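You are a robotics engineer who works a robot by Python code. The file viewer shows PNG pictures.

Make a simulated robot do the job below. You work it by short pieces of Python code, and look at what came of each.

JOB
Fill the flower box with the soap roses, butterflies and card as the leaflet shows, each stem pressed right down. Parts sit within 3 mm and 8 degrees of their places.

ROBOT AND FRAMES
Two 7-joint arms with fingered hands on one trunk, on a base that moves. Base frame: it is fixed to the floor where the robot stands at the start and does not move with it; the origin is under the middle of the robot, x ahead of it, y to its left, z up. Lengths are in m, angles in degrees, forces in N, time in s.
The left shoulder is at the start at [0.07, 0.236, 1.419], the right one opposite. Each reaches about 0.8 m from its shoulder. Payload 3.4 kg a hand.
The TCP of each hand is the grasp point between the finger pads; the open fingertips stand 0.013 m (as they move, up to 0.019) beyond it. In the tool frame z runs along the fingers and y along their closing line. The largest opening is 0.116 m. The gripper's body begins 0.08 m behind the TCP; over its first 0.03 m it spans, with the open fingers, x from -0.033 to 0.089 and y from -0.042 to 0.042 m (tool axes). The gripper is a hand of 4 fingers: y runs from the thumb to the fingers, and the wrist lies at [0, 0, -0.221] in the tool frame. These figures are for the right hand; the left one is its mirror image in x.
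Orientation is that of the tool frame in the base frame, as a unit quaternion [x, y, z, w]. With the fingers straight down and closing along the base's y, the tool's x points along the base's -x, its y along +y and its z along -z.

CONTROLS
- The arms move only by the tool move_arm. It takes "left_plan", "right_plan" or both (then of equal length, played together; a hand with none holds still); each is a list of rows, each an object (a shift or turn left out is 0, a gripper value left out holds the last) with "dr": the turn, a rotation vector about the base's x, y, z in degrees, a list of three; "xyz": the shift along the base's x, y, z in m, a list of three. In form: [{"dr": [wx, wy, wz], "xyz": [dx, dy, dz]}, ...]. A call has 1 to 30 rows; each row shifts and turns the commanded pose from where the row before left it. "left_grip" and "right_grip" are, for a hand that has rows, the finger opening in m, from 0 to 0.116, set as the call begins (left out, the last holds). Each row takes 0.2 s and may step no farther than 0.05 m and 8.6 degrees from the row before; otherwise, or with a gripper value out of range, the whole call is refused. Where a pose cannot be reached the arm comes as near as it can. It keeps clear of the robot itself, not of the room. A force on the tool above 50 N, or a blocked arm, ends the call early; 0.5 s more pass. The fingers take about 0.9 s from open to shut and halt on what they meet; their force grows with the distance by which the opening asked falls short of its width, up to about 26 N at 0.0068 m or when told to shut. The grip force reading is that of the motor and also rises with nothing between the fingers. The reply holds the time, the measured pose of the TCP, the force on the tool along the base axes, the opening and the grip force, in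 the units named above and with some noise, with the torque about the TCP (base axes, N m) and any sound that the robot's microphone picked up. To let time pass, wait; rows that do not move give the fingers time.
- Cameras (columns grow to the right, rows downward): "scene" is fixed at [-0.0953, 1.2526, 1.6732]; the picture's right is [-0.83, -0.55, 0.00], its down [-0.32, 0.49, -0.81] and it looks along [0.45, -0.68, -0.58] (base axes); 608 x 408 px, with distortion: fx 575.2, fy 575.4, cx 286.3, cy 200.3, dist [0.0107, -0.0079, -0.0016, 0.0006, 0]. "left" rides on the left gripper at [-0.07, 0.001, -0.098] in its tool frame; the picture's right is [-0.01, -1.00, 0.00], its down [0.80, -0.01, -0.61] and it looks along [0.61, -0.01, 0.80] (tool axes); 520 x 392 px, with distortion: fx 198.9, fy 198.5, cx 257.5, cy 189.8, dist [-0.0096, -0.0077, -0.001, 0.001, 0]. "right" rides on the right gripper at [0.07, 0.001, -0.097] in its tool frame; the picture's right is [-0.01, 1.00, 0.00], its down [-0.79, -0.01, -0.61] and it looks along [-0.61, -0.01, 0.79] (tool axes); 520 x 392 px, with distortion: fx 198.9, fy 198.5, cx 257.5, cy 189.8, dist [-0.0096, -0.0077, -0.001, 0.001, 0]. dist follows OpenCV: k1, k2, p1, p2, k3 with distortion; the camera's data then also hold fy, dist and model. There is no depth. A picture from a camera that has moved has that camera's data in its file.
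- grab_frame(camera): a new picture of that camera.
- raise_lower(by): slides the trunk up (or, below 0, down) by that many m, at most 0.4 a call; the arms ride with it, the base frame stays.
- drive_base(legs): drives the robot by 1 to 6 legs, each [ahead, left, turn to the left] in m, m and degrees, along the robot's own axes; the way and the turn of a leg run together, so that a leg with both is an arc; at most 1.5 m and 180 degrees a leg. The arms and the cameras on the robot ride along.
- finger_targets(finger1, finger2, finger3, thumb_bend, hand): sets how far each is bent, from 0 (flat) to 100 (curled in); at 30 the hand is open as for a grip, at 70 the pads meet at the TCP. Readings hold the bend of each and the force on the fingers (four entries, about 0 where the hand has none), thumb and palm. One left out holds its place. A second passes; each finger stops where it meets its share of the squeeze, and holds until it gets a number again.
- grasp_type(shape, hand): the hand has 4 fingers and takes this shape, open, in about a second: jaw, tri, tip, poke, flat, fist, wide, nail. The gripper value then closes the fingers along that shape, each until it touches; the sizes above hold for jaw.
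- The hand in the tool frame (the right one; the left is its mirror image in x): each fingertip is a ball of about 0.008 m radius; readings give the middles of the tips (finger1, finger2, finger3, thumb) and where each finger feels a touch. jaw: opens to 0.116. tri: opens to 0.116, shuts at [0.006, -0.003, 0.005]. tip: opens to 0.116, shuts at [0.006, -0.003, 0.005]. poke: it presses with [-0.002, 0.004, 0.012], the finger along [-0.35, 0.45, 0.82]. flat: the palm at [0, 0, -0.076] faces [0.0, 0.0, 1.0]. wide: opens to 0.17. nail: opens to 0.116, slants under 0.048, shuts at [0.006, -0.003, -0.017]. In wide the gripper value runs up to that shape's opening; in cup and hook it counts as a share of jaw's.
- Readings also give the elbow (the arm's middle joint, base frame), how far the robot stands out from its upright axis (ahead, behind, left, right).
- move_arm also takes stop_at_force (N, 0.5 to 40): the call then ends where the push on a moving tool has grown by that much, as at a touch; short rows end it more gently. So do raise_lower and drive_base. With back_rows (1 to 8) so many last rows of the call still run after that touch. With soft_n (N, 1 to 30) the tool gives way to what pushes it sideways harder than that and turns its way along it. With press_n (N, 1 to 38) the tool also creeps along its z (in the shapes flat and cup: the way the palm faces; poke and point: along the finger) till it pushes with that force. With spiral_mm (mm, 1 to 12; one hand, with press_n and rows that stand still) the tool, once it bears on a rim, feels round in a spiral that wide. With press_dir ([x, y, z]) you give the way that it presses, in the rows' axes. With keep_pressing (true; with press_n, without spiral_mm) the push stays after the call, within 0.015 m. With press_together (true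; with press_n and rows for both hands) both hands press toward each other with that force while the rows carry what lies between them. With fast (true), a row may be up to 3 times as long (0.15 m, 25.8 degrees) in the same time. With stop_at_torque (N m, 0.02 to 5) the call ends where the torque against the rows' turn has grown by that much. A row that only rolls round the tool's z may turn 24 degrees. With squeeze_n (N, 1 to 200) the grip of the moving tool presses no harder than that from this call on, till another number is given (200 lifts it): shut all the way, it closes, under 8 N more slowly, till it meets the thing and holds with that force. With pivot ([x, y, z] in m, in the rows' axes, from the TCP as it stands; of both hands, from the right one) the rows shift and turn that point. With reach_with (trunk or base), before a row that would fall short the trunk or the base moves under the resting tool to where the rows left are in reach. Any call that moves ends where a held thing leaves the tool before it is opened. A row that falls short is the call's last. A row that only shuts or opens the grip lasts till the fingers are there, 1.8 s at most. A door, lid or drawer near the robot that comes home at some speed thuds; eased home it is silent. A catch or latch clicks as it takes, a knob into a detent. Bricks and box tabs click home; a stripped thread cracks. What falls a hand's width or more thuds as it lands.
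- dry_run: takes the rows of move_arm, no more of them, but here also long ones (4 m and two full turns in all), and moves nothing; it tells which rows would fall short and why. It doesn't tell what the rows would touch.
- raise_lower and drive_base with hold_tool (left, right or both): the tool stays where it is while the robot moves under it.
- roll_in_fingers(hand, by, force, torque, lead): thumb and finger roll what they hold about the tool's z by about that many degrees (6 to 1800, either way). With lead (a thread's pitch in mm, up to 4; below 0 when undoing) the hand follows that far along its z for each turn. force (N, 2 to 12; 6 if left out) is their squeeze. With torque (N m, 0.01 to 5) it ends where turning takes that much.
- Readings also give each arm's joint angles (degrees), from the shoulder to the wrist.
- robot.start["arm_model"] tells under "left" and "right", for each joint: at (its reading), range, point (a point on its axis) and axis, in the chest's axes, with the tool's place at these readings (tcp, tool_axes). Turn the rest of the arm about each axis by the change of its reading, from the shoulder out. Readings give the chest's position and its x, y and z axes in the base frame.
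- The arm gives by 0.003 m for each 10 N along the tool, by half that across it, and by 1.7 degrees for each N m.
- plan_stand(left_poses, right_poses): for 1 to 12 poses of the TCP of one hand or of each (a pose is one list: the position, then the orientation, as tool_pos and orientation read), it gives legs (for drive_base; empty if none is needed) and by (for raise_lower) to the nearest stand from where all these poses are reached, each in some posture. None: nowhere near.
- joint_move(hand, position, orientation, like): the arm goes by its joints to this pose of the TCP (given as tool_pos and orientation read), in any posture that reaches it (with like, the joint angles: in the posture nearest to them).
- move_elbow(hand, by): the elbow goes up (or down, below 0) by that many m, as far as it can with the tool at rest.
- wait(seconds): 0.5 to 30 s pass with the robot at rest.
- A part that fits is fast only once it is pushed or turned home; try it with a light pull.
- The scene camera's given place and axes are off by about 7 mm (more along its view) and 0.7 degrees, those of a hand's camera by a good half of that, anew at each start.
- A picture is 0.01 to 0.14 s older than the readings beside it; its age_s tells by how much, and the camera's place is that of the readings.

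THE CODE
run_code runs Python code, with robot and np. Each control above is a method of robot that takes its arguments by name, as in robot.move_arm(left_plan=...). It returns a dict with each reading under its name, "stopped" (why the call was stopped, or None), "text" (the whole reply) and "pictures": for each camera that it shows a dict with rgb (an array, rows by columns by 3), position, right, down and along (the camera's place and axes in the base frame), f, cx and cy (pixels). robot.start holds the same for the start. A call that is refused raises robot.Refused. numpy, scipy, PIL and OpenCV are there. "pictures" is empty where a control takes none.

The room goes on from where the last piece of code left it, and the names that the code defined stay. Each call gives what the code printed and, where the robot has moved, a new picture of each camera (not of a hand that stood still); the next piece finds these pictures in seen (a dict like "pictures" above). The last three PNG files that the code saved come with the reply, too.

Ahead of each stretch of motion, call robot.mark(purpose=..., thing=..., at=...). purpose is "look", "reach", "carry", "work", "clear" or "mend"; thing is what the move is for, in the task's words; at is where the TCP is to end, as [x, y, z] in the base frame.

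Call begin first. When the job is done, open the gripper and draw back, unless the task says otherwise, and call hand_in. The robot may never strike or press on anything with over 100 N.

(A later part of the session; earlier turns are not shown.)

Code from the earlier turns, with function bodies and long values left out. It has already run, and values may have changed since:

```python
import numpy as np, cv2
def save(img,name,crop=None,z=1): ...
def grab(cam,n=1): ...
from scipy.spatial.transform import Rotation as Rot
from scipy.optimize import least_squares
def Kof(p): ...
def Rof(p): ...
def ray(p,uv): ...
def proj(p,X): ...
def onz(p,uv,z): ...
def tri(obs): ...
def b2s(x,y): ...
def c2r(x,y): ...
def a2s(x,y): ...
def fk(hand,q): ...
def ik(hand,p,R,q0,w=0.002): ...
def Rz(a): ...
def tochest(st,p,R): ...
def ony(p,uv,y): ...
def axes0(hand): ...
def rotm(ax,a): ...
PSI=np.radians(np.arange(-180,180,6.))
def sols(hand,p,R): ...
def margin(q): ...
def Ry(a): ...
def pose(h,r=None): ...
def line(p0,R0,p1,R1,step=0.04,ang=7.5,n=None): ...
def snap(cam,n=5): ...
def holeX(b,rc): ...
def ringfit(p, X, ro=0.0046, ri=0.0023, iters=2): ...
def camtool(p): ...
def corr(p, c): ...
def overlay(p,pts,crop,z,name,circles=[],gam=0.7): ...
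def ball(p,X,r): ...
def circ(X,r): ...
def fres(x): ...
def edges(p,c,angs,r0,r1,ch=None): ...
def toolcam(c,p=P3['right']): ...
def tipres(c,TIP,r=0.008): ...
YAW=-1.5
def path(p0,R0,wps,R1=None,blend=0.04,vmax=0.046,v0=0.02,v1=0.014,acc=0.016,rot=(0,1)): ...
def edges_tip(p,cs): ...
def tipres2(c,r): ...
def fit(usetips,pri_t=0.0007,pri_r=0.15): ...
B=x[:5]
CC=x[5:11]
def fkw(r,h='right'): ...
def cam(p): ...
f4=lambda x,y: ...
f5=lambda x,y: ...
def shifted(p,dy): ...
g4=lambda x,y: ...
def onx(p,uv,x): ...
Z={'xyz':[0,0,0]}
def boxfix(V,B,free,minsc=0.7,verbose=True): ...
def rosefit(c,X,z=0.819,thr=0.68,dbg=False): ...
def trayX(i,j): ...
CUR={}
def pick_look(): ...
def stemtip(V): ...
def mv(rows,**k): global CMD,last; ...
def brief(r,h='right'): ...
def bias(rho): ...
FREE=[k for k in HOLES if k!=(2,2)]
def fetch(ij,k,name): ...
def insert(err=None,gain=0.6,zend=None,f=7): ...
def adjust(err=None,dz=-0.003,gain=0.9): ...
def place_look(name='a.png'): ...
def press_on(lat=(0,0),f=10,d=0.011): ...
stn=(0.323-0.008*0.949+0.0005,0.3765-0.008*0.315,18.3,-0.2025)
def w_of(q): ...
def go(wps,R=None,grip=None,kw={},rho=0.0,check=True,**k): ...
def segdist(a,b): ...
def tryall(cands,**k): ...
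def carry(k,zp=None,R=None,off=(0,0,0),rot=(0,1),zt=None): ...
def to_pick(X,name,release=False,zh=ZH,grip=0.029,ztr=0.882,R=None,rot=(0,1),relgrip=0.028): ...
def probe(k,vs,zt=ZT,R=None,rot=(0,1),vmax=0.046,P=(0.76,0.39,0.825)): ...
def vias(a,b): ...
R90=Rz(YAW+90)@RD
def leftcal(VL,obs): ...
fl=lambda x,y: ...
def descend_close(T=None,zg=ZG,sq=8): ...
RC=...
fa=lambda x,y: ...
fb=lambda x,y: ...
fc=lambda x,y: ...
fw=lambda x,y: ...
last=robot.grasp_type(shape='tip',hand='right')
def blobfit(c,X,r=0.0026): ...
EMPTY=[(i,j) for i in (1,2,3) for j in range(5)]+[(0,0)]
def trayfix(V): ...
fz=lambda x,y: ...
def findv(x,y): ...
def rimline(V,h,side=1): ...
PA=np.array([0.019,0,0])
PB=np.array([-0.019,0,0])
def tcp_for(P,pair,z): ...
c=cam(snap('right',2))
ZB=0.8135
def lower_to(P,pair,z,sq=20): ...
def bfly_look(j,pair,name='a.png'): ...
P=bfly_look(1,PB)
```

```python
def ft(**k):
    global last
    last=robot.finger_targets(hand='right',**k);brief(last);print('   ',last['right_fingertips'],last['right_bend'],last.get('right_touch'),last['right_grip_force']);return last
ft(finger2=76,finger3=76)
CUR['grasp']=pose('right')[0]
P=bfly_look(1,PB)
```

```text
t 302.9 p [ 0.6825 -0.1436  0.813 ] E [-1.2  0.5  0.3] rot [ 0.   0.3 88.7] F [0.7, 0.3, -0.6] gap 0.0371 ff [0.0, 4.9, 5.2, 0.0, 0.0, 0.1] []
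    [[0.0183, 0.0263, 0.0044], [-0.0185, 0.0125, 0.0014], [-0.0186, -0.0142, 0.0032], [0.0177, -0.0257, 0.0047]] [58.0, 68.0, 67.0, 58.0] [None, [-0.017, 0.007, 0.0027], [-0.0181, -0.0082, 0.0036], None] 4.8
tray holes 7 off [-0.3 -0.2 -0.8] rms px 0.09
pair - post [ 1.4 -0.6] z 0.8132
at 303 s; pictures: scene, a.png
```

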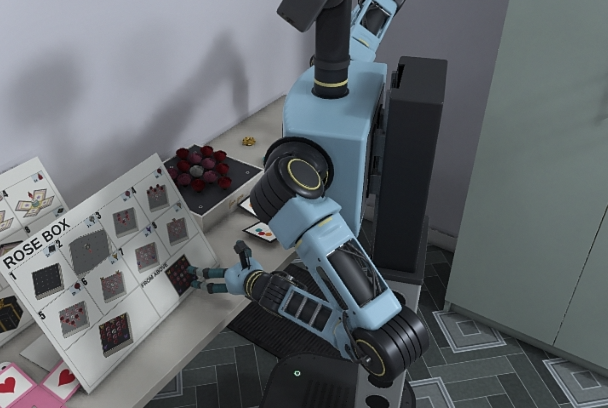

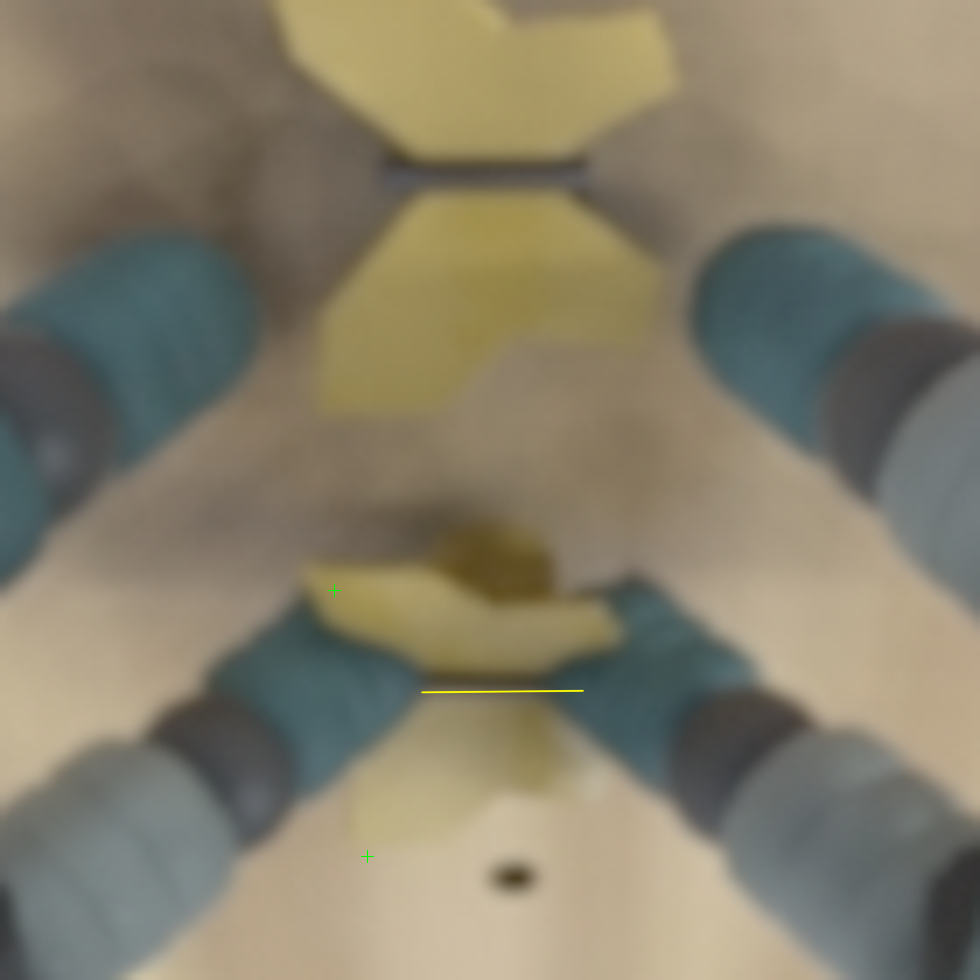

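```python
EMPTY.append((0,1))
p0=pose('right')[0];H=holeX(B,(0,4));T=tcp_for(H,PB,0.83)
robot.mark(purpose='carry',thing='yellow butterfly',at=T.tolist())
go([p0+[0,0,0.055]],R=RC,rho=1.0,v0=0.008,acc=0.008,v1=0.014)
VB3=snap('right',4);q=toolcam(CC);q['avg']=VB3['avg']
overlay(q,[[-0.019,0,z] for z in (0.003,0.02,0.04,0.045)],(200,150,300,250),10,'a.png',gam=0.6);print(last['right_fingertips'])
```

```text
t 304.2 p [ 0.6817 -0.1459  0.8679] E [-0.4  2.8  0.4] rot [-0.1  0.3 88.9] F [-0.1, 0.0, -0.4] gap 0.0371 ff [0.0, 5.0, 4.9, 0.1, 0.0, 0.0] []
[[0.0183, 0.0263, 0.0044], [-0.0192, 0.0114, 0.0025], [-0.0186, -0.0142, 0.0032], [0.0177, -0.0257, 0.0047]]
at 304 s; pictures: scene, right, a.png
```

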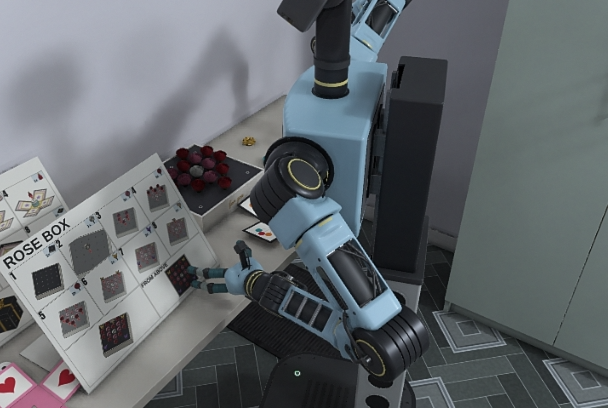

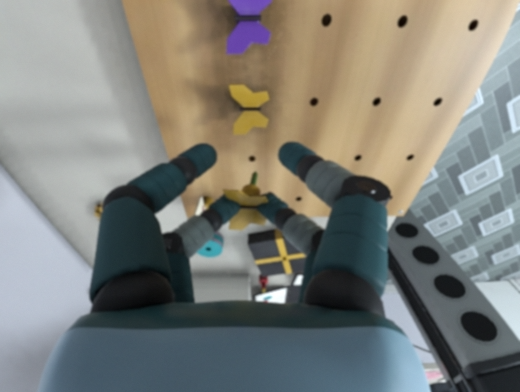

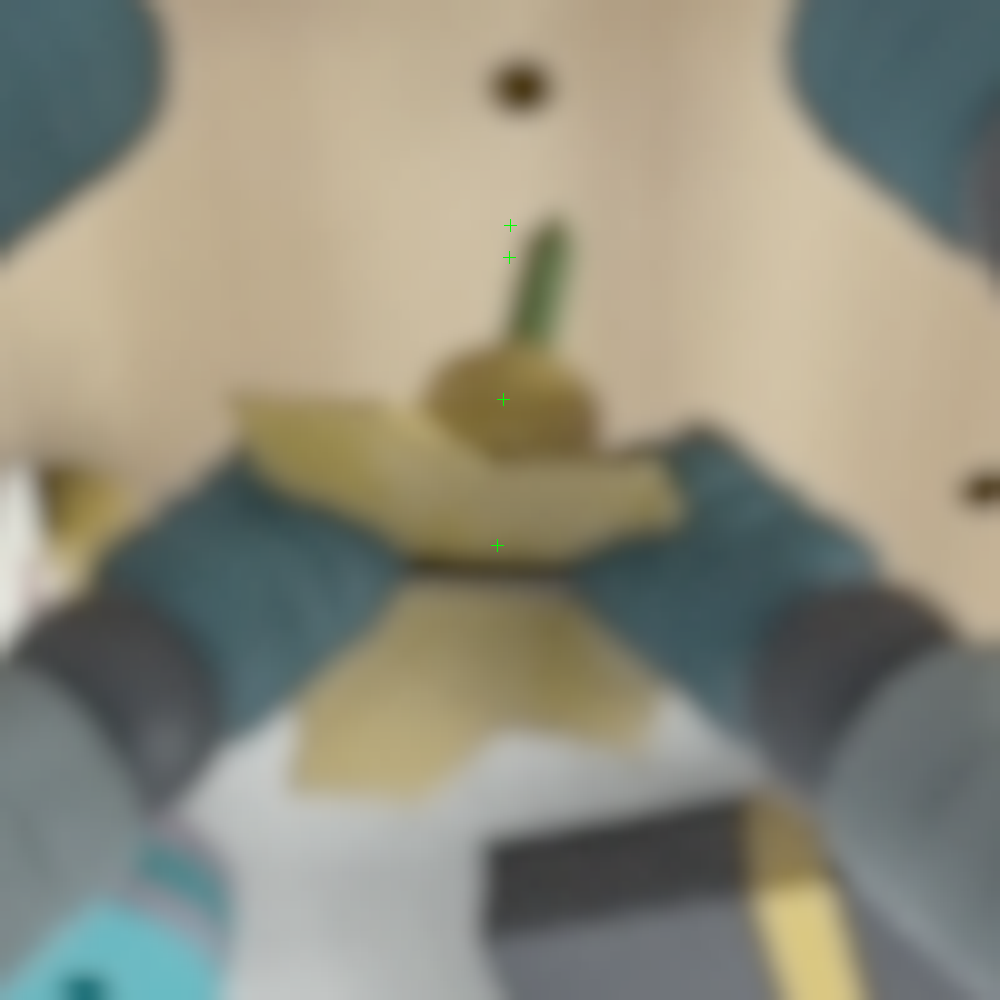

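```python
MB={'ft':(0.0143,0.0175,0.0058),'fs':(0.0037,0.0178,0.0056),'ho':(-0.0122,0.013,0.0037),'hi':(-0.0146,0.008,0.002)}
RB0=R90.T@Rz(YAW)   # butterfly axes in the tool frame when square
def bfit(obs,tip,f,Ls=0.046,pair=PB):
    q=toolcam(CC);pts=[];uv=[]
    for (k,s),u in obs.items():
        m=MB[k];pts.append([m[0],s*m[1],m[2]]);uv.append(f(*u))
    pts=np.array(pts);uv=np.array(uv)
    def T(x,P): return x[:3]+(RB0@Rot.from_rotvec(x[3:6]).as_matrix()@np.array(P).T).T
    def res(x):
        r=[(proj(q,T(x,pts))-uv).ravel()/0.5,[(x[6]-Ls)/0.0015],(x[:3]-pair-[0,0,-0.001])/0.003]
        if tip is not None: r.append((proj(q,T(x,[[0,0,-x[6]]]))[0]-f(*tip))/0.4)
        return np.concatenate(r)
    s=least_squares(res,np.r_[pair,0,0,0,Ls],x_scale=[.001]*3+[.02]*3+[.001]);x=s.x
    sd=np.sqrt(np.diag(np.linalg.inv(s.jac.T@s.jac)))
    print('body',np.round(x[:3]*1000,1),'rot xyz(butterfly axes)',np.round(np.degrees(x[3:6]),1),'+-',np.round(np.degrees(sd[3:6]),1),'L',round(x[6],4),'tip',np.round(T(x,[[0,0,-x[6]]])[0]*1000,1),'rms',round(np.sqrt(np.mean(s.fun**2)),2))
    return x,T
fq=lambda x,y:np.array([x,y])/10+[199.5,149.5]
xb,TB=bfit({('ft',-1):(228,396),('fs',-1):(420,405),('ho',-1):(655,462),('hi',-1):(688,512),('ft',1):(291,793),('fs',1):(420,800),('ho',1):(637,762),('hi',1):(660,712)},(556,213),fq)
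```

```text
body [-19.2  -1.4   0.5] rot xyz(butterfly axes) [ 2.2  6.3 -2. ] +- [0.6 0.4 0.4] L 0.0495 tip [-21.2   4.   49.7] rms 1.75
at 304 s; pictures: none, as the robot has not moved
```

```python
stn=(stn[0],stn[1],18.3,last['chest position'][2]-1.42)
def margins(P,R,zs=(0.825,0.87,0.915)):
    o=[]
    for z in zs:
        p,Rr=tochest(stn,(P[0],P[1],z),R);q,el=sols('right',p,Rr);m=margin(q);m[:,PSI>0]=-99
        o.append([round(m[k].max()) for k in (1,3)])
    return o
for k,pr_ in (((0,4),PB),((0,0),PA),((4,0),PA),((4,0),PB),((4,4),PB),((4,4),PA),((0,2),PA),((0,2),PB)):
    print(k,pr_[0],margins(tcp_for(holeX(B,k),pr_,0),RC))
TT=np.array([-0.0202,0.004,0.048])
def carry2(k,TT,zp,zt=0.915,extra=None):
    H=holeX(B,k);T=H-RC@TT;p0=pose('right')[0];CUR['k']=k
    robot.mark(purpose='carry',thing=CUR['name'],at=[T[0],T[1],0.83])
    vl=vias(p0,T) if extra is None else [extra]
    up=(0.052,0.09) if p0[2]<0.84 else (0.045,0.06)
    c=[([[p0[0],p0[1],zt]]+[[v[0],v[1],zt] for v in vs]+[[T[0],T[1],zt],[T[0],T[1],zp]],[up]+[(0.15,0.15)]*len(vs)+[(0.07,0.026)]) for vs in vl]
    r=tryall(c,R=RC,v0=0.012,acc=0.012,v1=0.008);print('   q',np.round(r['right_joint angles']))
    print('   ',robot.dry_run(right_plan=[{'xyz':[0,0,-0.005]}]*int((zp-0.82)/0.005))['text'][:150].split('\n')[0]);return r
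def hole_look(TT,name='a.png',crop=(200,130,300,240)):
    V=snap('right',4);c=cam(V);k=CUR['k'];CUR['Vh']=V
    o=boxfix(V,B,FREE,minsc=0.7,verbose=True)
    w=np.array([1/(0.5+np.hypot(a[0][0]-k[0],a[0][1]-k[1]))**2 for a in o])
    d=(w[:,None]*np.array([a[2] for a in o])).sum(0)/w.sum() if len(o) else np.zeros(3)
    H=holeX(B,k)+d;tip=c['tcp']+c['Rt']@TT;CUR['err']=tip-H;CUR['H']=H
    print('tip-hole',np.round((tip-H)*1000,1))
    overlay(c,[H,tip],crop,9,name,gam=0.6);return CUR['err']
carry2((0,4),TT,0.871);hole_look(TT)
```

```text
(0, 4) -0.019 [[43, 5], [39, 10], [34, 15]]
(0, 0) 0.019 [[41, -17], [37, -13], [36, -11]]
(4, 0) 0.019 [[33, -7], [30, -1], [29, 1]]
(4, 0) -0.019 [[27, 0], [24, 3], [23, 7]]
(4, 4) -0.019 [[14, 14], [11, 11], [9, 9]]
(4, 4) 0.019 [[14, 14], [11, 11], [10, 10]]
(0, 2) 0.019 [[42, -6], [38, -2], [34, 1]]
(0, 2) -0.019 [[42, -3], [38, 1], [34, 5]]
t 308.0 p [0.9381 0.1524 0.872 ] E [-1.7  1.4 -0.5] rot [ 0.1  0.1 87.9] F [-0.3, 0.2, -0.4] gap 0.0371 ff [0.0, 4.9, 5.5, 0.0, 0.0, 0.1] []
   q [-58. 131.  27.  80. -59.  59.  32.]
    every row is in reach
   (0, 4) [-0.9 -0.6] 0.85
   (4, 4) [-1.9 -0.4] 0.84
tip-hole [ 2.6  0.9 11.7]
at 308 s; pictures: scene, right, a.png
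```

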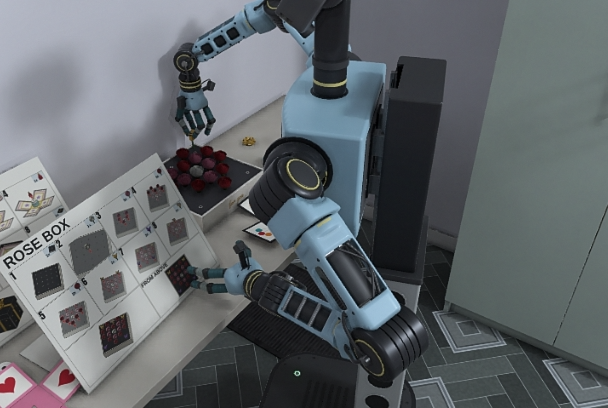

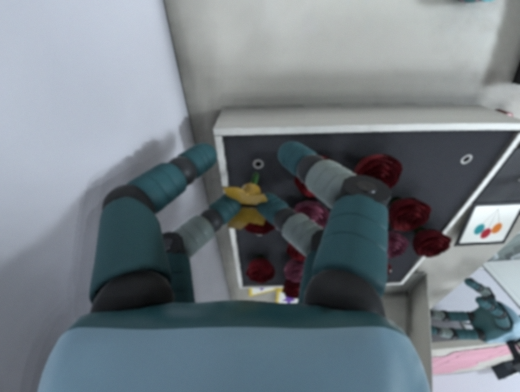

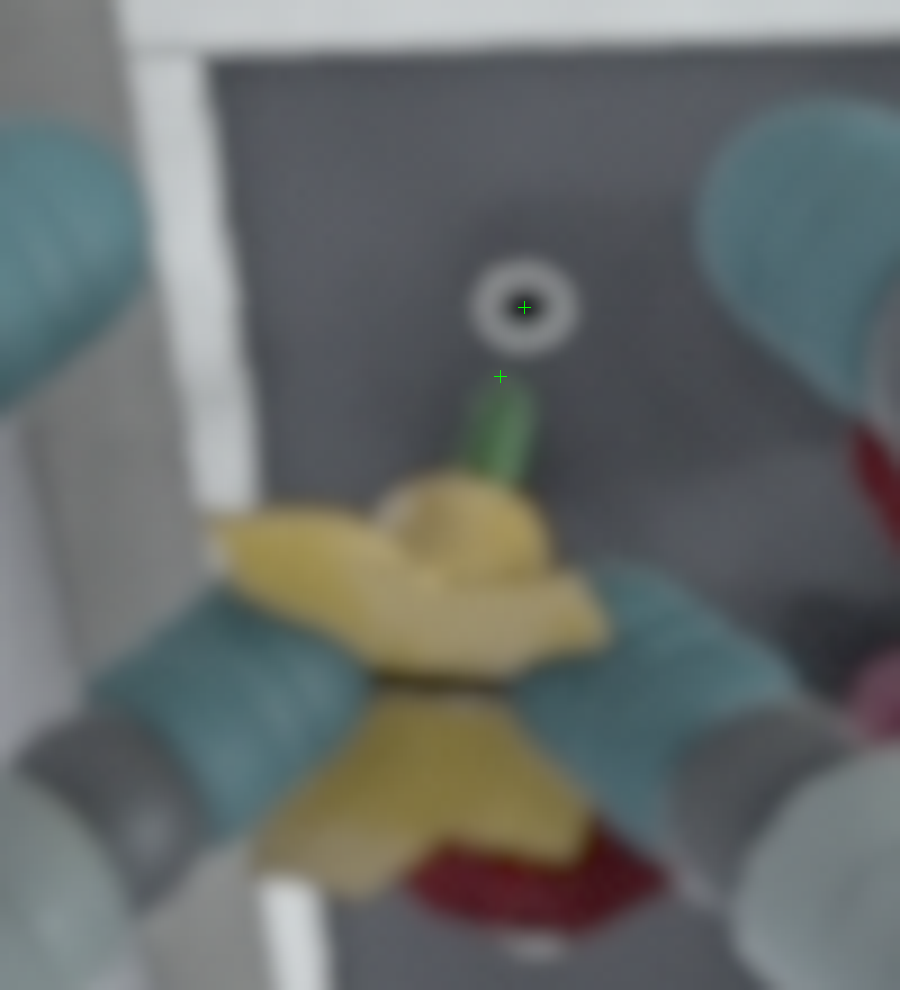

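```python
TT=np.array([-0.0205,0.0047,0.0475])
mv([{'xyz':[-0.0009,-0.0006,-0.004]}]*2)
hole_look(TT,crop=(225,145,285,215))
V=CUR['Vh'];q=toolcam(CC);q['avg']=V['avg'];overlay(q,[],(200,150,300,250),10,'b.png',gam=0.6);
```

```text
t 308.8 p [0.935  0.1502 0.864 ] E [-0.4  2.4 -0.5] rot [ 0.1  0.1 87.9] F [-0.2, -0.1, -0.2] gap 0.0371 ff [0.0, 4.8, 5.4, 0.0, 0.0, 0.0] []
   (4, 4) [-0.7 -0.9] 0.87
tip-hole [-1.5 -0.7  4.2]
at 309 s; pictures: scene, right, a.png, b.png
```

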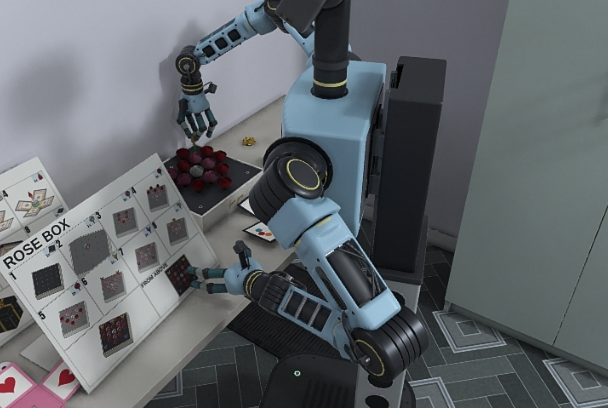

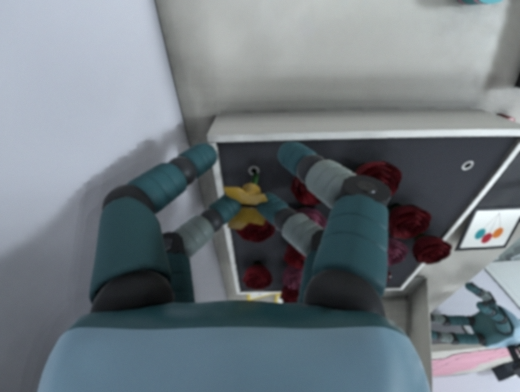

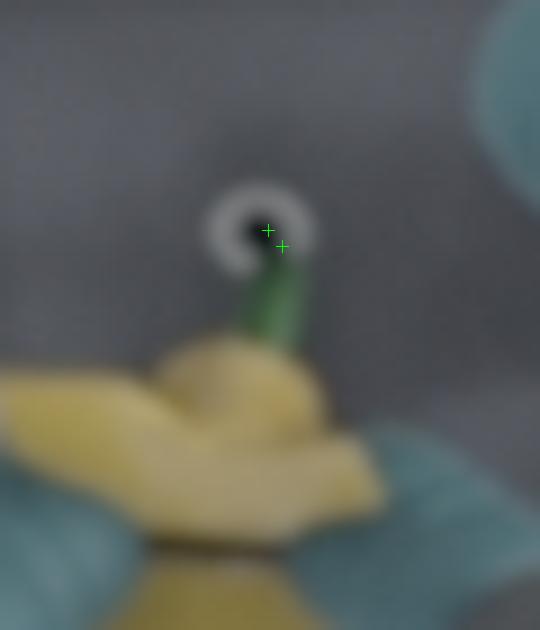

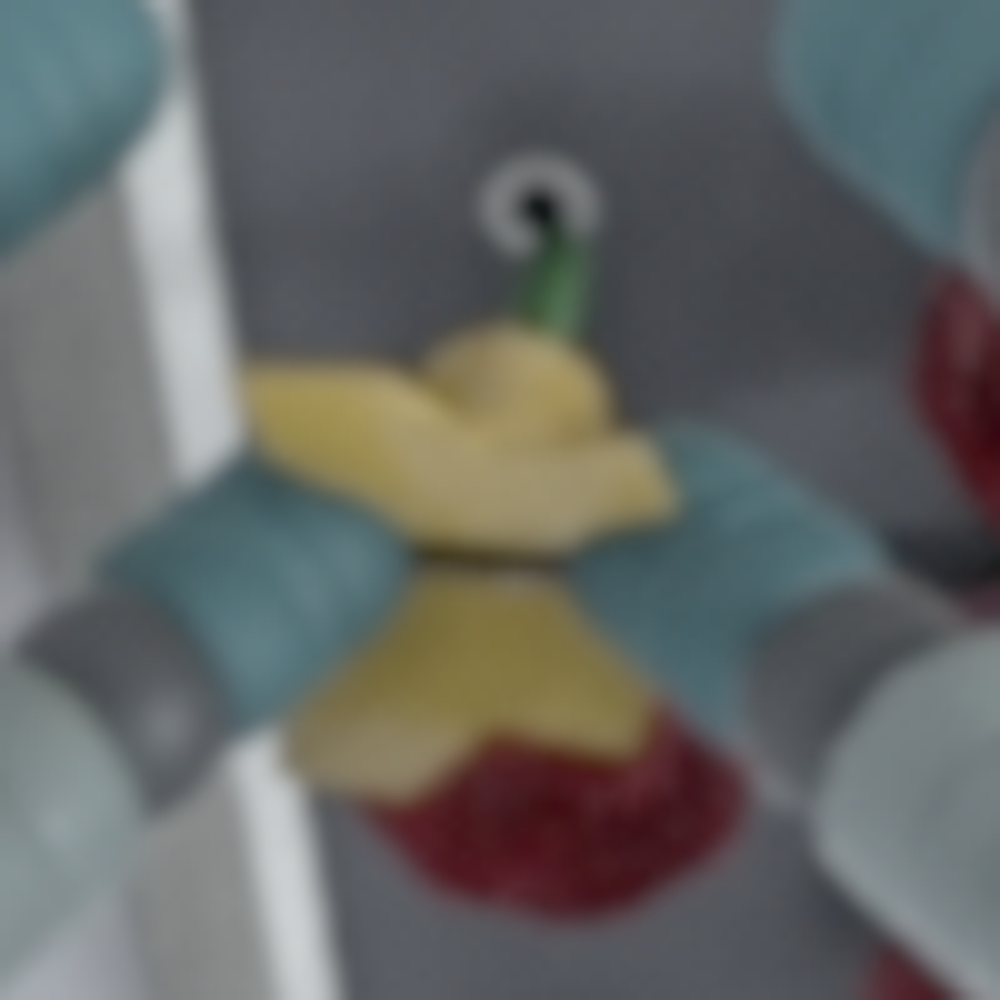

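```python
V=snap('right',10);q=toolcam(CC);q['avg']=V['avg']
ob={('ft',-1):(236,366),('fs',-1):(388,364),('ho',-1):(645,436),('hi',-1):(684,505),('fs',1):(408,810),('ho',1):(635,765),('hi',1):(660,710)}
for Ls in (0.0465,0.0495):
    xb,TB=bfit(ob,(568,222),fq,Ls=Ls)
def bover(q,xb,TB,name,crop=(200,150,300,250)):
    C=[]
    for s in (-1,1):
        C.append(TB(xb,[[0.005,s*0.002,0],[0.0125,s*0.0105,0.003]]+[[MB[k][0],s*MB[k][1],MB[k][2]] for k in ('ft','fs')]+[[-0.001,s*0.012,0.0035]]+[[MB[k][0],s*MB[k][1],MB[k][2]] for k in ('ho','hi')]+[[-0.005,s*0.002,0]]))
    C+= [TB(xb,circ([0,0,-0.018],0.007)),TB(xb,[[0,0,-0.018],[0,0,-xb[6]]])]
    overlay(q,[],crop,10,name,C,gam=0.6)
bover(q,xb,TB,'a.png')
xb0,_=bfit({('ft',-1):(228,396),('fs',-1):(420,405),('ho',-1):(655,462),('hi',-1):(688,512),('ft',1):(291,793),('fs',1):(420,800),('ho',1):(637,762),('hi',1):(660,712)},(556,213),fq)
q['avg']=VB3['avg'];bover(q,xb0,TB,'b.png')
```

```text
body [-15.9  -1.8  -1.9] rot xyz(butterfly axes) [ 5.8  8.  -2.3] +- [0.6 0.4 0.4] L 0.0506 tip [-21.2   5.1  47.9] rms 1.6
body [-16.4  -1.9  -1.5] rot xyz(butterfly axes) [ 6.6  7.8 -2.2] +- [0.6 0.4 0.4] L 0.0526 tip [-22.5   5.1  50.2] rms 1.44
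body [-19.2  -1.4   0.5] rot xyz(butterfly axes) [ 2.2  6.3 -2. ] +- [0.6 0.4 0.4] L 0.0495 tip [-21.2   4.   49.7] rms 1.75
at 309 s; pictures: a.png, b.png
```

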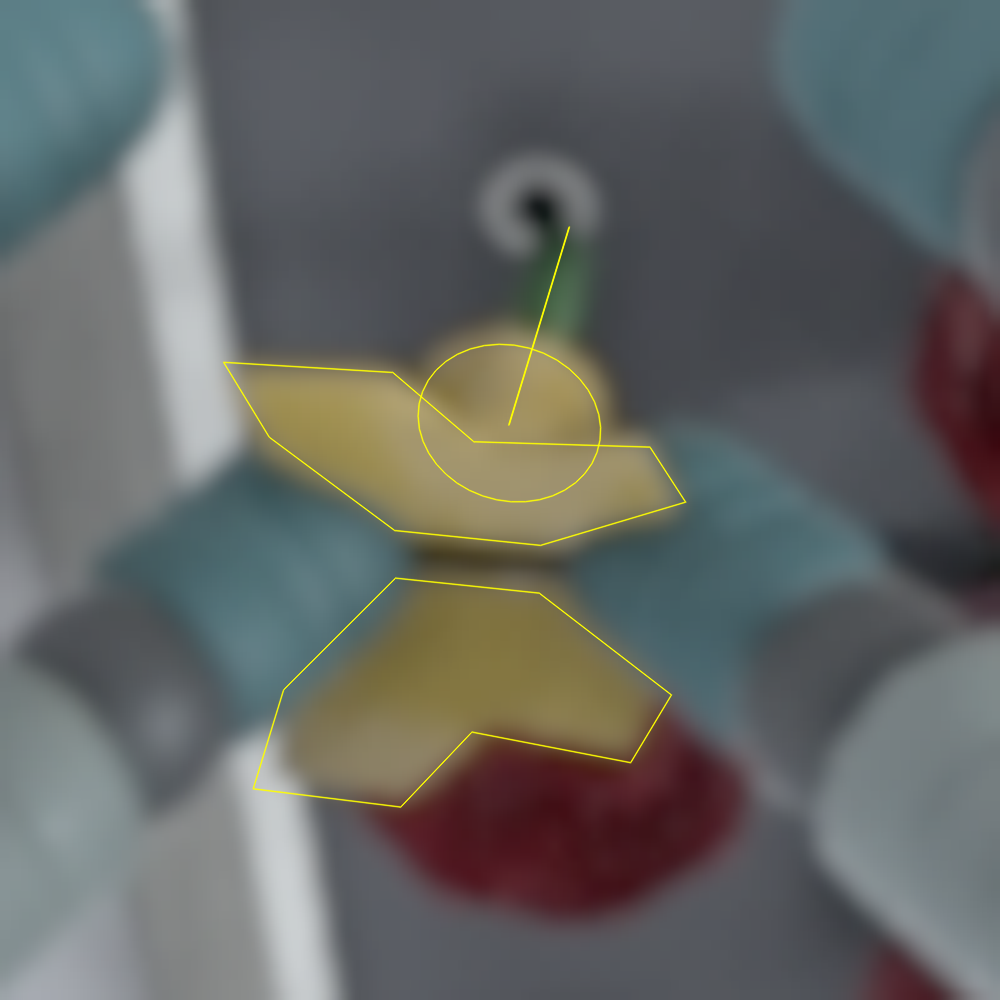

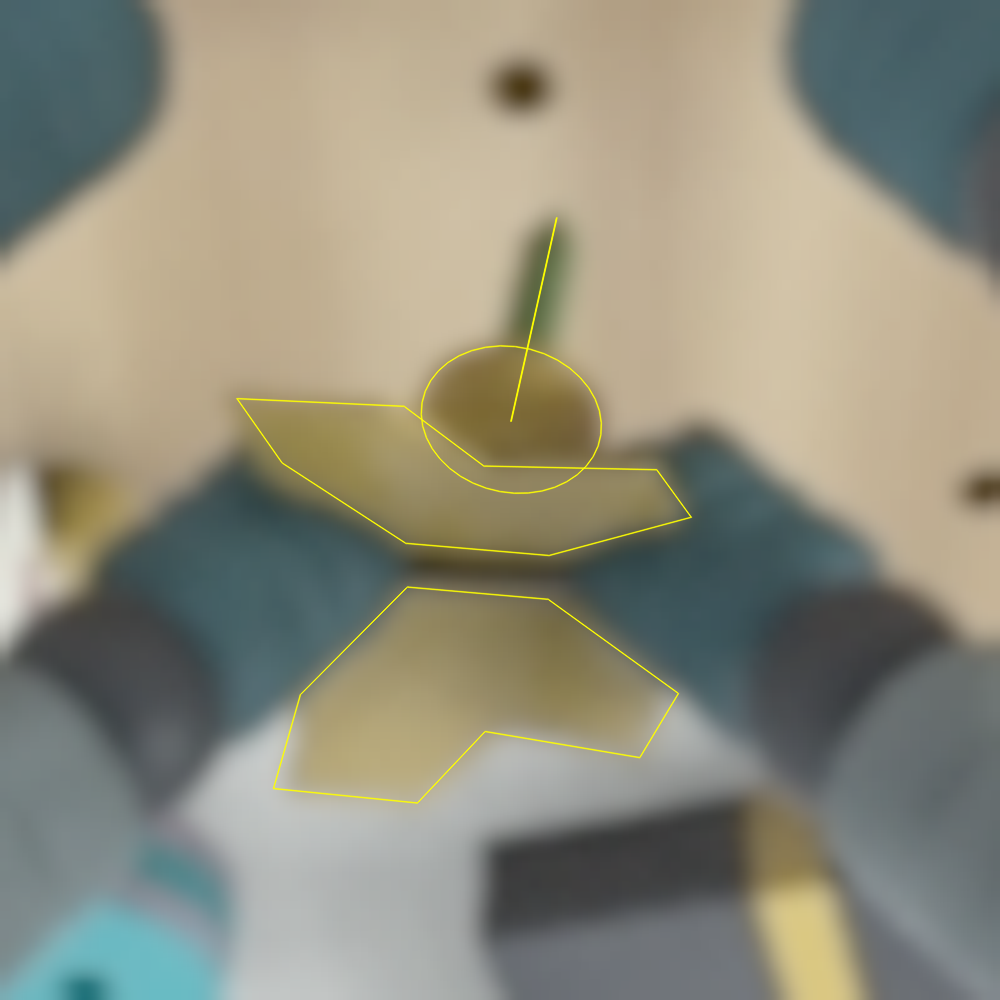

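```python
TT=np.array([-0.0208,0.0049,0.0483])
mv([{'xyz':[0.001,0.0002,-0.0005]}]*2)
hole_look(TT,crop=(225,145,285,215))
```

```text
t 309.6 p [0.9363 0.1507 0.8631] E [ 0.3  2.3 -0.6] rot [ 0.1  0.1 87.9] F [0.2, 0.0, -0.1] gap 0.0371 ff [0.1, 4.8, 5.4, 0.0, 0.0, 0.1] []
   (4, 4) [-0.4 -0.7] 0.84
tip-hole [-0.6 -0.   2.5]
at 310 s; pictures: scene, a.png
```

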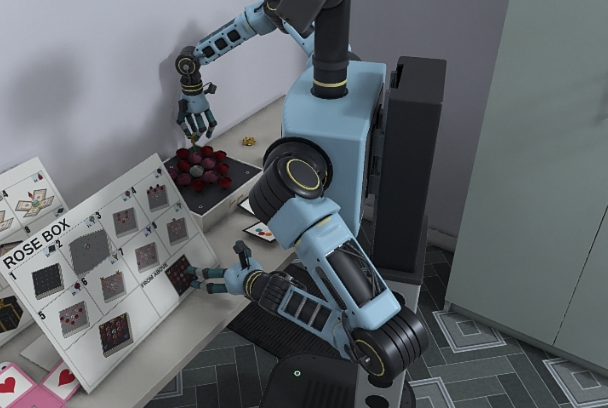

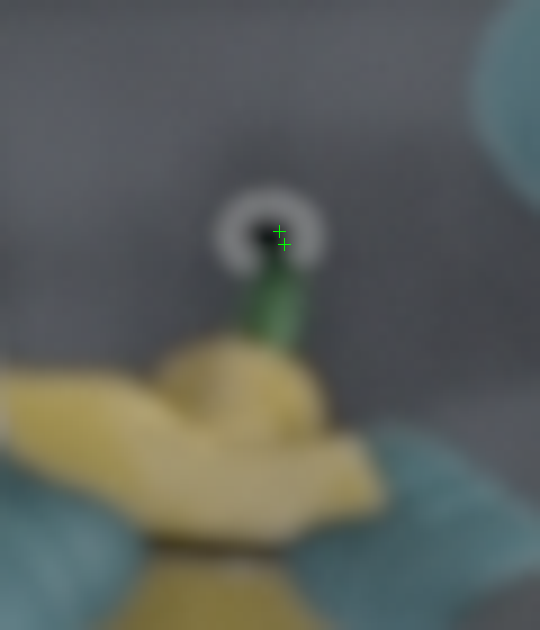

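```python
robot.mark(purpose='work',thing='yellow butterfly',at=tcp_for(holeX(B,(0,4)),PB,0.829).tolist())
mv([{'xyz':d} for d in ([0.0008,0,-0.003],[0,0,-0.003],[-0.001,0,-0.003],[-0.0015,0.0003,-0.003],[-0.0015,0.0005,-0.003],[-0.001,0.0004,-0.003])],stop_at_force=5)
print(last['right_fingertips'],last.get('right_touch'))
hole_look(np.array([-0.019,-0.0014,0.003]),crop=(200,150,300,250))
```

```text
t 311.2 p [0.9318 0.1523 0.8459] E [ 0.6  1.9 -1.4] rot [ 0.1  0.  87.9] F [0.4, -0.2, 0.7] gap 0.0371 ff [0.1, 4.9, 6.1, 0.0, 0.1, 0.0] []
[[0.0183, 0.0263, 0.0044], [-0.0196, 0.0109, 0.0018], [-0.019, -0.0127, 0.003], [0.0177, -0.0257, 0.0047]] [None, [-0.0176, 0.0067, 0.0026], [-0.0178, -0.0091, 0.0036], None]
   (4, 4) [-1.  -0.5] 0.86
tip-hole [ 1.9 -0.8 30.6]
at 311 s; pictures: scene, right, a.png
```

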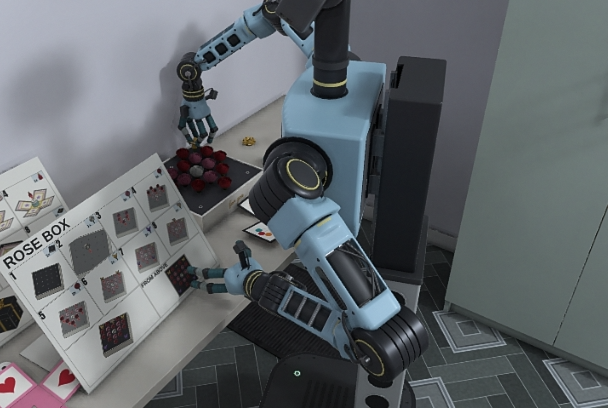

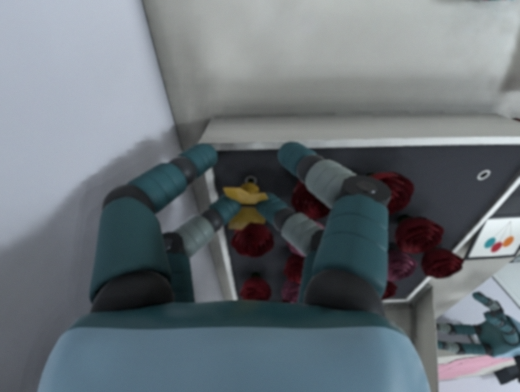

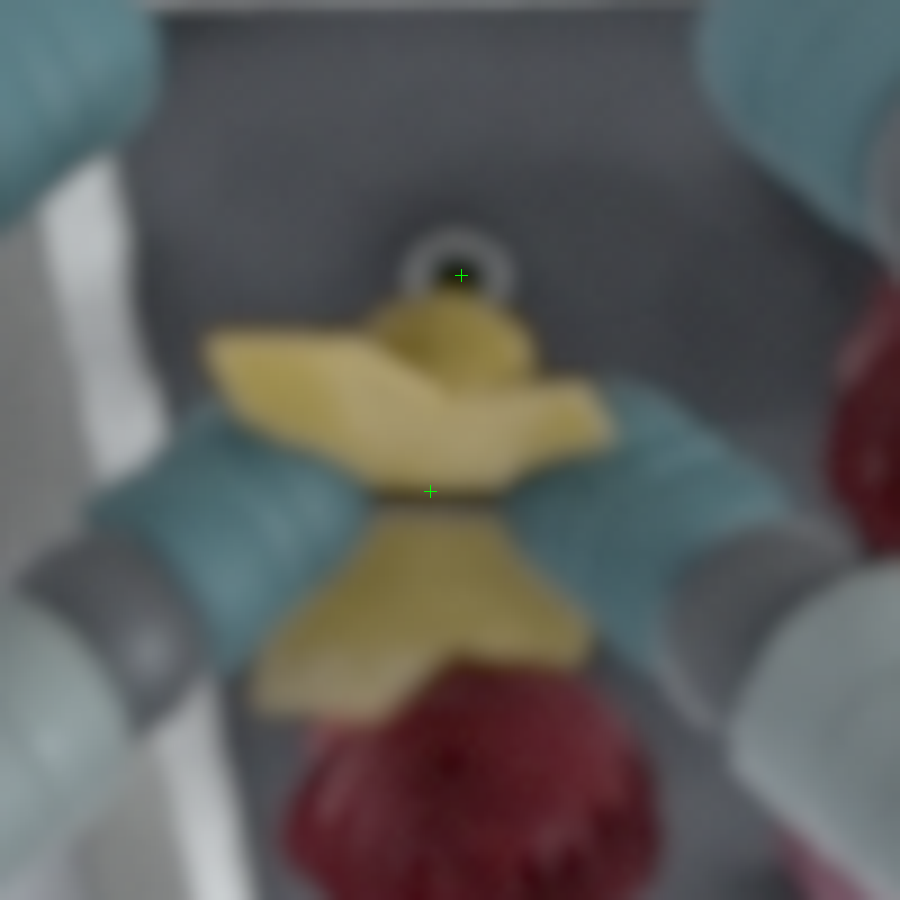

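```python
rows=[{'xyz':[-0.0004,0.0004,-0.003],'dr':[0,0,1]},{'xyz':[-0.0002,0.0002,-0.003],'dr':[0,0,1]}]+[{'xyz':[0,0,-0.003]}]*6
mv(rows,stop_at_force=9,right_grip=0.0,squeeze_n=18)
print(last['right_fingertips'],last.get('right_touch'),last['right_grip_force'])
V=snap('right',4);c=cam(V);H=holeX(B,(0,4))
overlay(c,[H,H+[0,0,0.018]],(170,120,350,270),6,'a.png',gam=0.6);
```

```text
t 313.4 p [0.9329 0.1541 0.8292] E [-1.1  0.7  0. ] rot [ 0.5  0.  90. ] F [0.0, -0.4, 1.1] gap 0.0019 ff [0.1, 14.4, 14.2, 0.0, 0.0, 0.0] ['stopped in row 8 (right hand): the force on the tool changed']
[[0.019, 0.0072, 0.0048], [-0.0195, 0.0111, 0.0026], [-0.0193, -0.0139, 0.0032], [0.0178, -0.0026, 0.004]] [None, [-0.0188, 0.0056, 0.0032], [-0.0198, -0.0094, 0.0023], None] 18.5
at 313 s; pictures: scene, right, a.png
```

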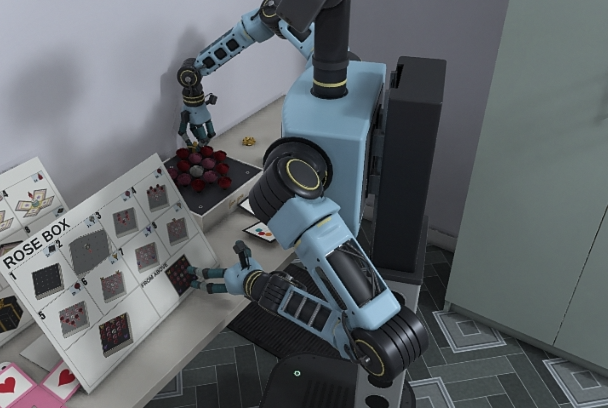

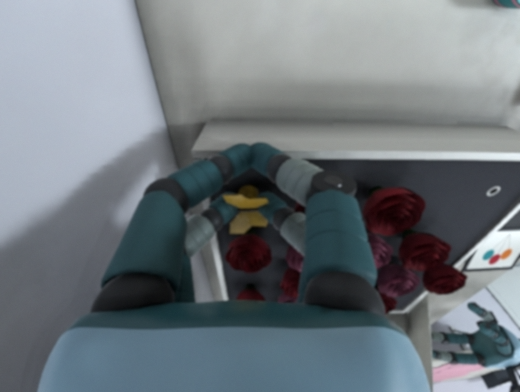

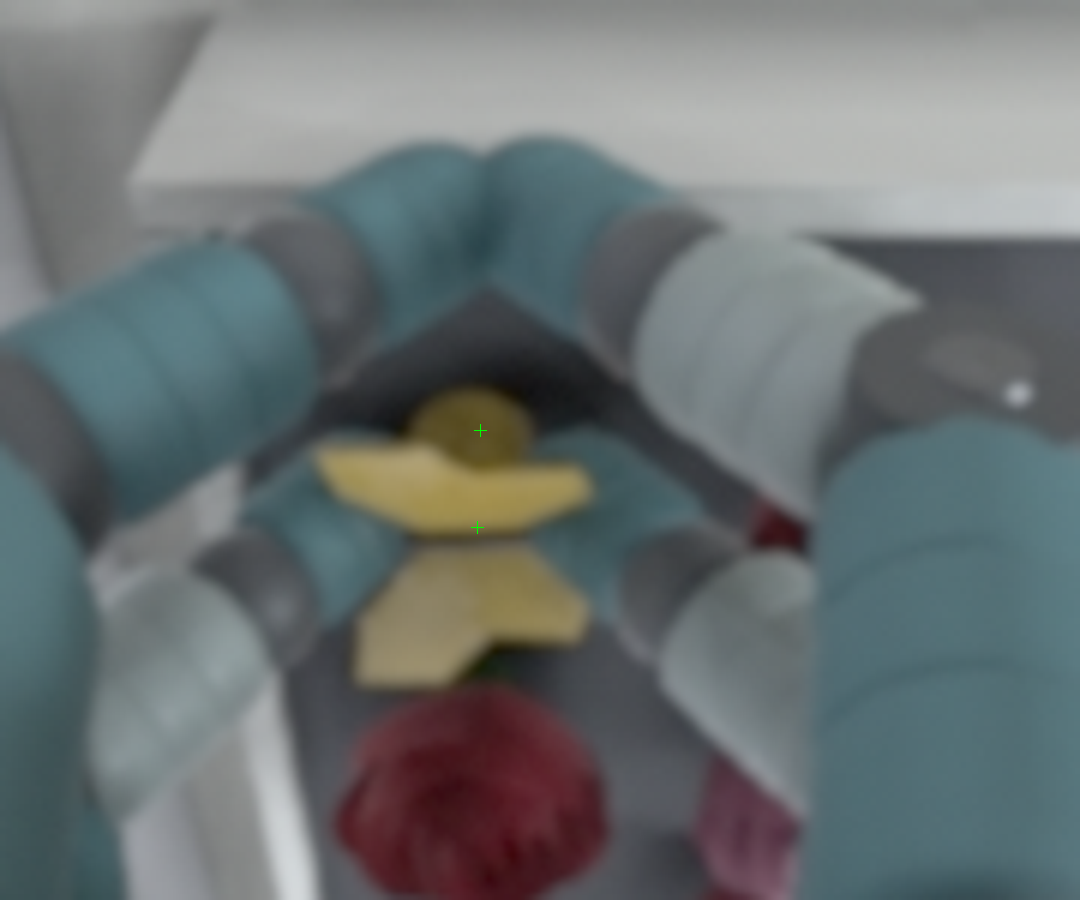

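```python
mv([{'xyz':[0,0,-0.0025]}]*3+[Z],stop_at_force=16)
print(last['right_fingertips'],last.get('right_touch'),last['right_ft_torque'])
V=snap('right',4);c=cam(V);H=holeX(B,(0,4))
overlay(c,[H,H+[0,0,0.018]],(170,120,350,270),6,'a.png',gam=0.6);
```

```text
t 314.4 p [0.9316 0.154  0.8287] E [ 0.2  0.8 -7. ] rot [ 0.1 -0.3 89.8] F [1.2, -2.4, 15.0] gap 0.0022 ff [0.0, 15.6, 16.8, 0.0, 0.0, 0.0] ['heard: snap']
[[0.019, 0.0072, 0.0048], [-0.0195, 0.0111, 0.0026], [-0.0187, -0.0142, 0.0044], [0.0178, -0.0026, 0.004]] [None, [-0.0185, 0.0058, 0.0032], [-0.0196, -0.0098, 0.004], None] [-0.1, 0.04, -0.03]
at 314 s; pictures: scene, a.png
```

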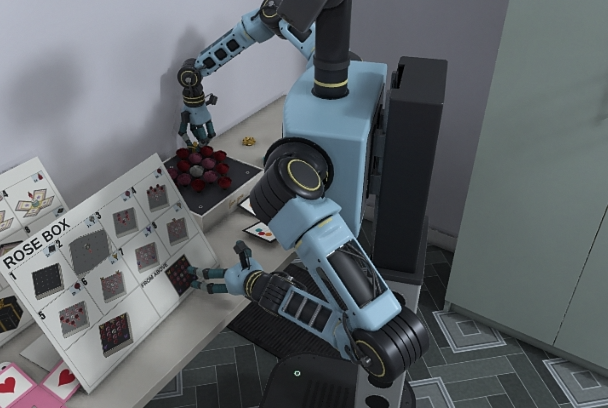

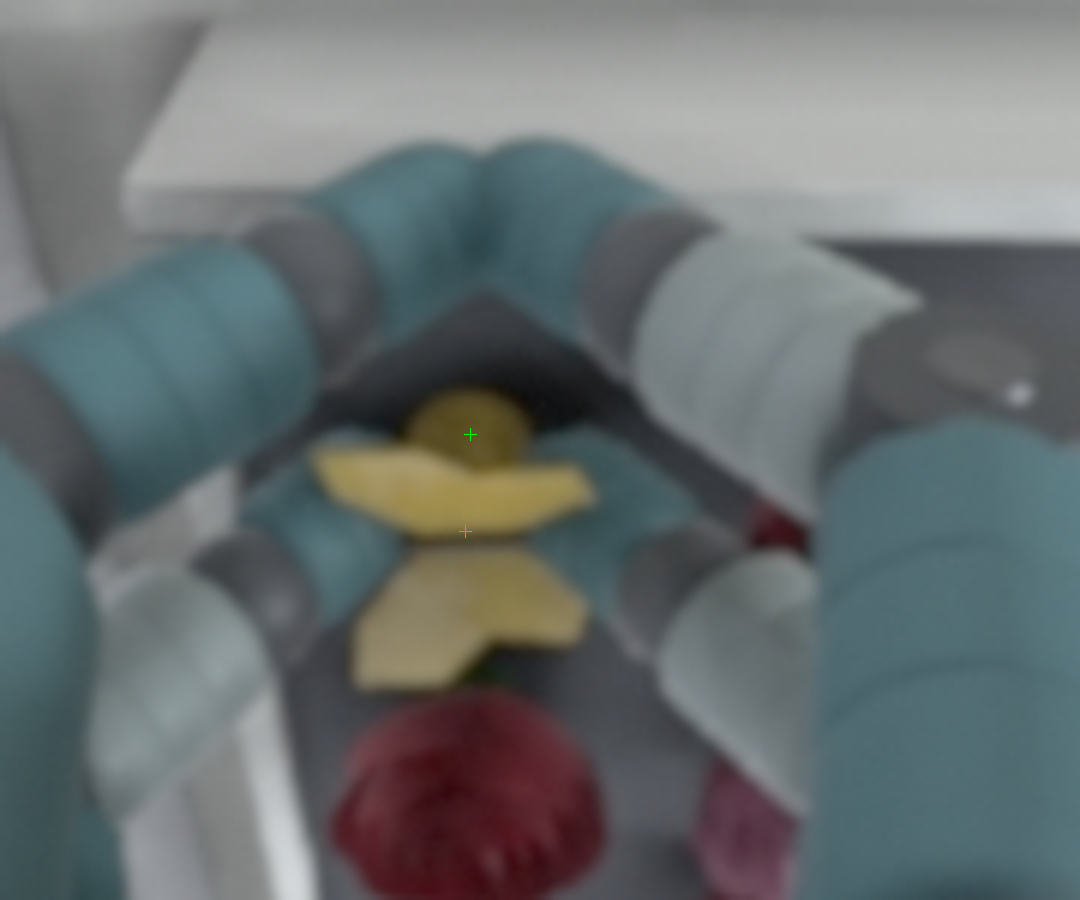

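```python
FREE.remove((0,4))
p0=pose('right')[0]
robot.mark(purpose='clear',thing='yellow butterfly',at=[p0[0]-0.005,p0[1],0.87])
mv([{'xyz':[0,0,0.0065]}])
ft(finger3=57)
mv([{'xyz':d} for d in ([-0.002,0,0.003],[-0.002,0,0.004],[-0.001,0,0.01],[0,0,0.014],[0,0,0.01])])
V=snap('right',4);c=cam(V);H=holeX(B,(0,4));VY1=V
def bmodel(H,yaw=B[3],h=0.018):
    T=lambda P: H+[0,0,h]+(Rz(yaw)@np.array(P,float).T).T
    return [T([[0.005,s*0.002,0],[0.0125,s*0.0105,0.003]]+[[MB[k][0],s*MB[k][1],MB[k][2]] for k in ('ft','fs')]+[[-0.001,s*0.012,0.0035]]+[[MB[k][0],s*MB[k][1],MB[k][2]] for k in ('ho','hi')]+[[-0.005,s*0.002,0]]) for s in (-1,1)]
overlay(c,[H],(190,120,310,240),8,'a.png',bmodel(H),gam=0.6);
```

```text
t 315.5 p [0.9318 0.1539 0.8291] E [0.  0.9 0. ] rot [ 0.4 -0.1 89.8] F [1.2, 0.1, 0.2] gap 0.002 ff [0.0, 14.7, 16.1, 0.0, 0.0, 0.0] ['stopped in row 1 (right hand): the held thing left the tool;']
t 316.8 p [0.9312 0.1545 0.8297] E [ 0.6  0.3 -0.6] rot [ 0.4 -0.1 90. ] F [0.5, -1.0, 2.8] gap 0.0004 ff [0.0, 3.9, 0.0, 0.1, 0.0, 0.1] []
    [[0.0184, 0.0085, 0.0053], [-0.0192, 0.0118, 0.003], [-0.0198, -0.0281, 0.0035], [0.019, -0.004, 0.0049]] [69.0, 68.0, 57.0, 70.0] [None, [-0.0193, 0.005, 0.0042], None, None] 2.0
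t 318.3 p [0.926  0.1543 0.8701] E [0.8 0.5 0. ] rot [ 0.4 -0.1 89.8] F [-0.3, 0.2, -0.2] gap 0.0004 ff [0.1, 0.0, 0.0, 0.0, 0.0, 0.1] []
at 318 s; pictures: scene, right, a.png
```

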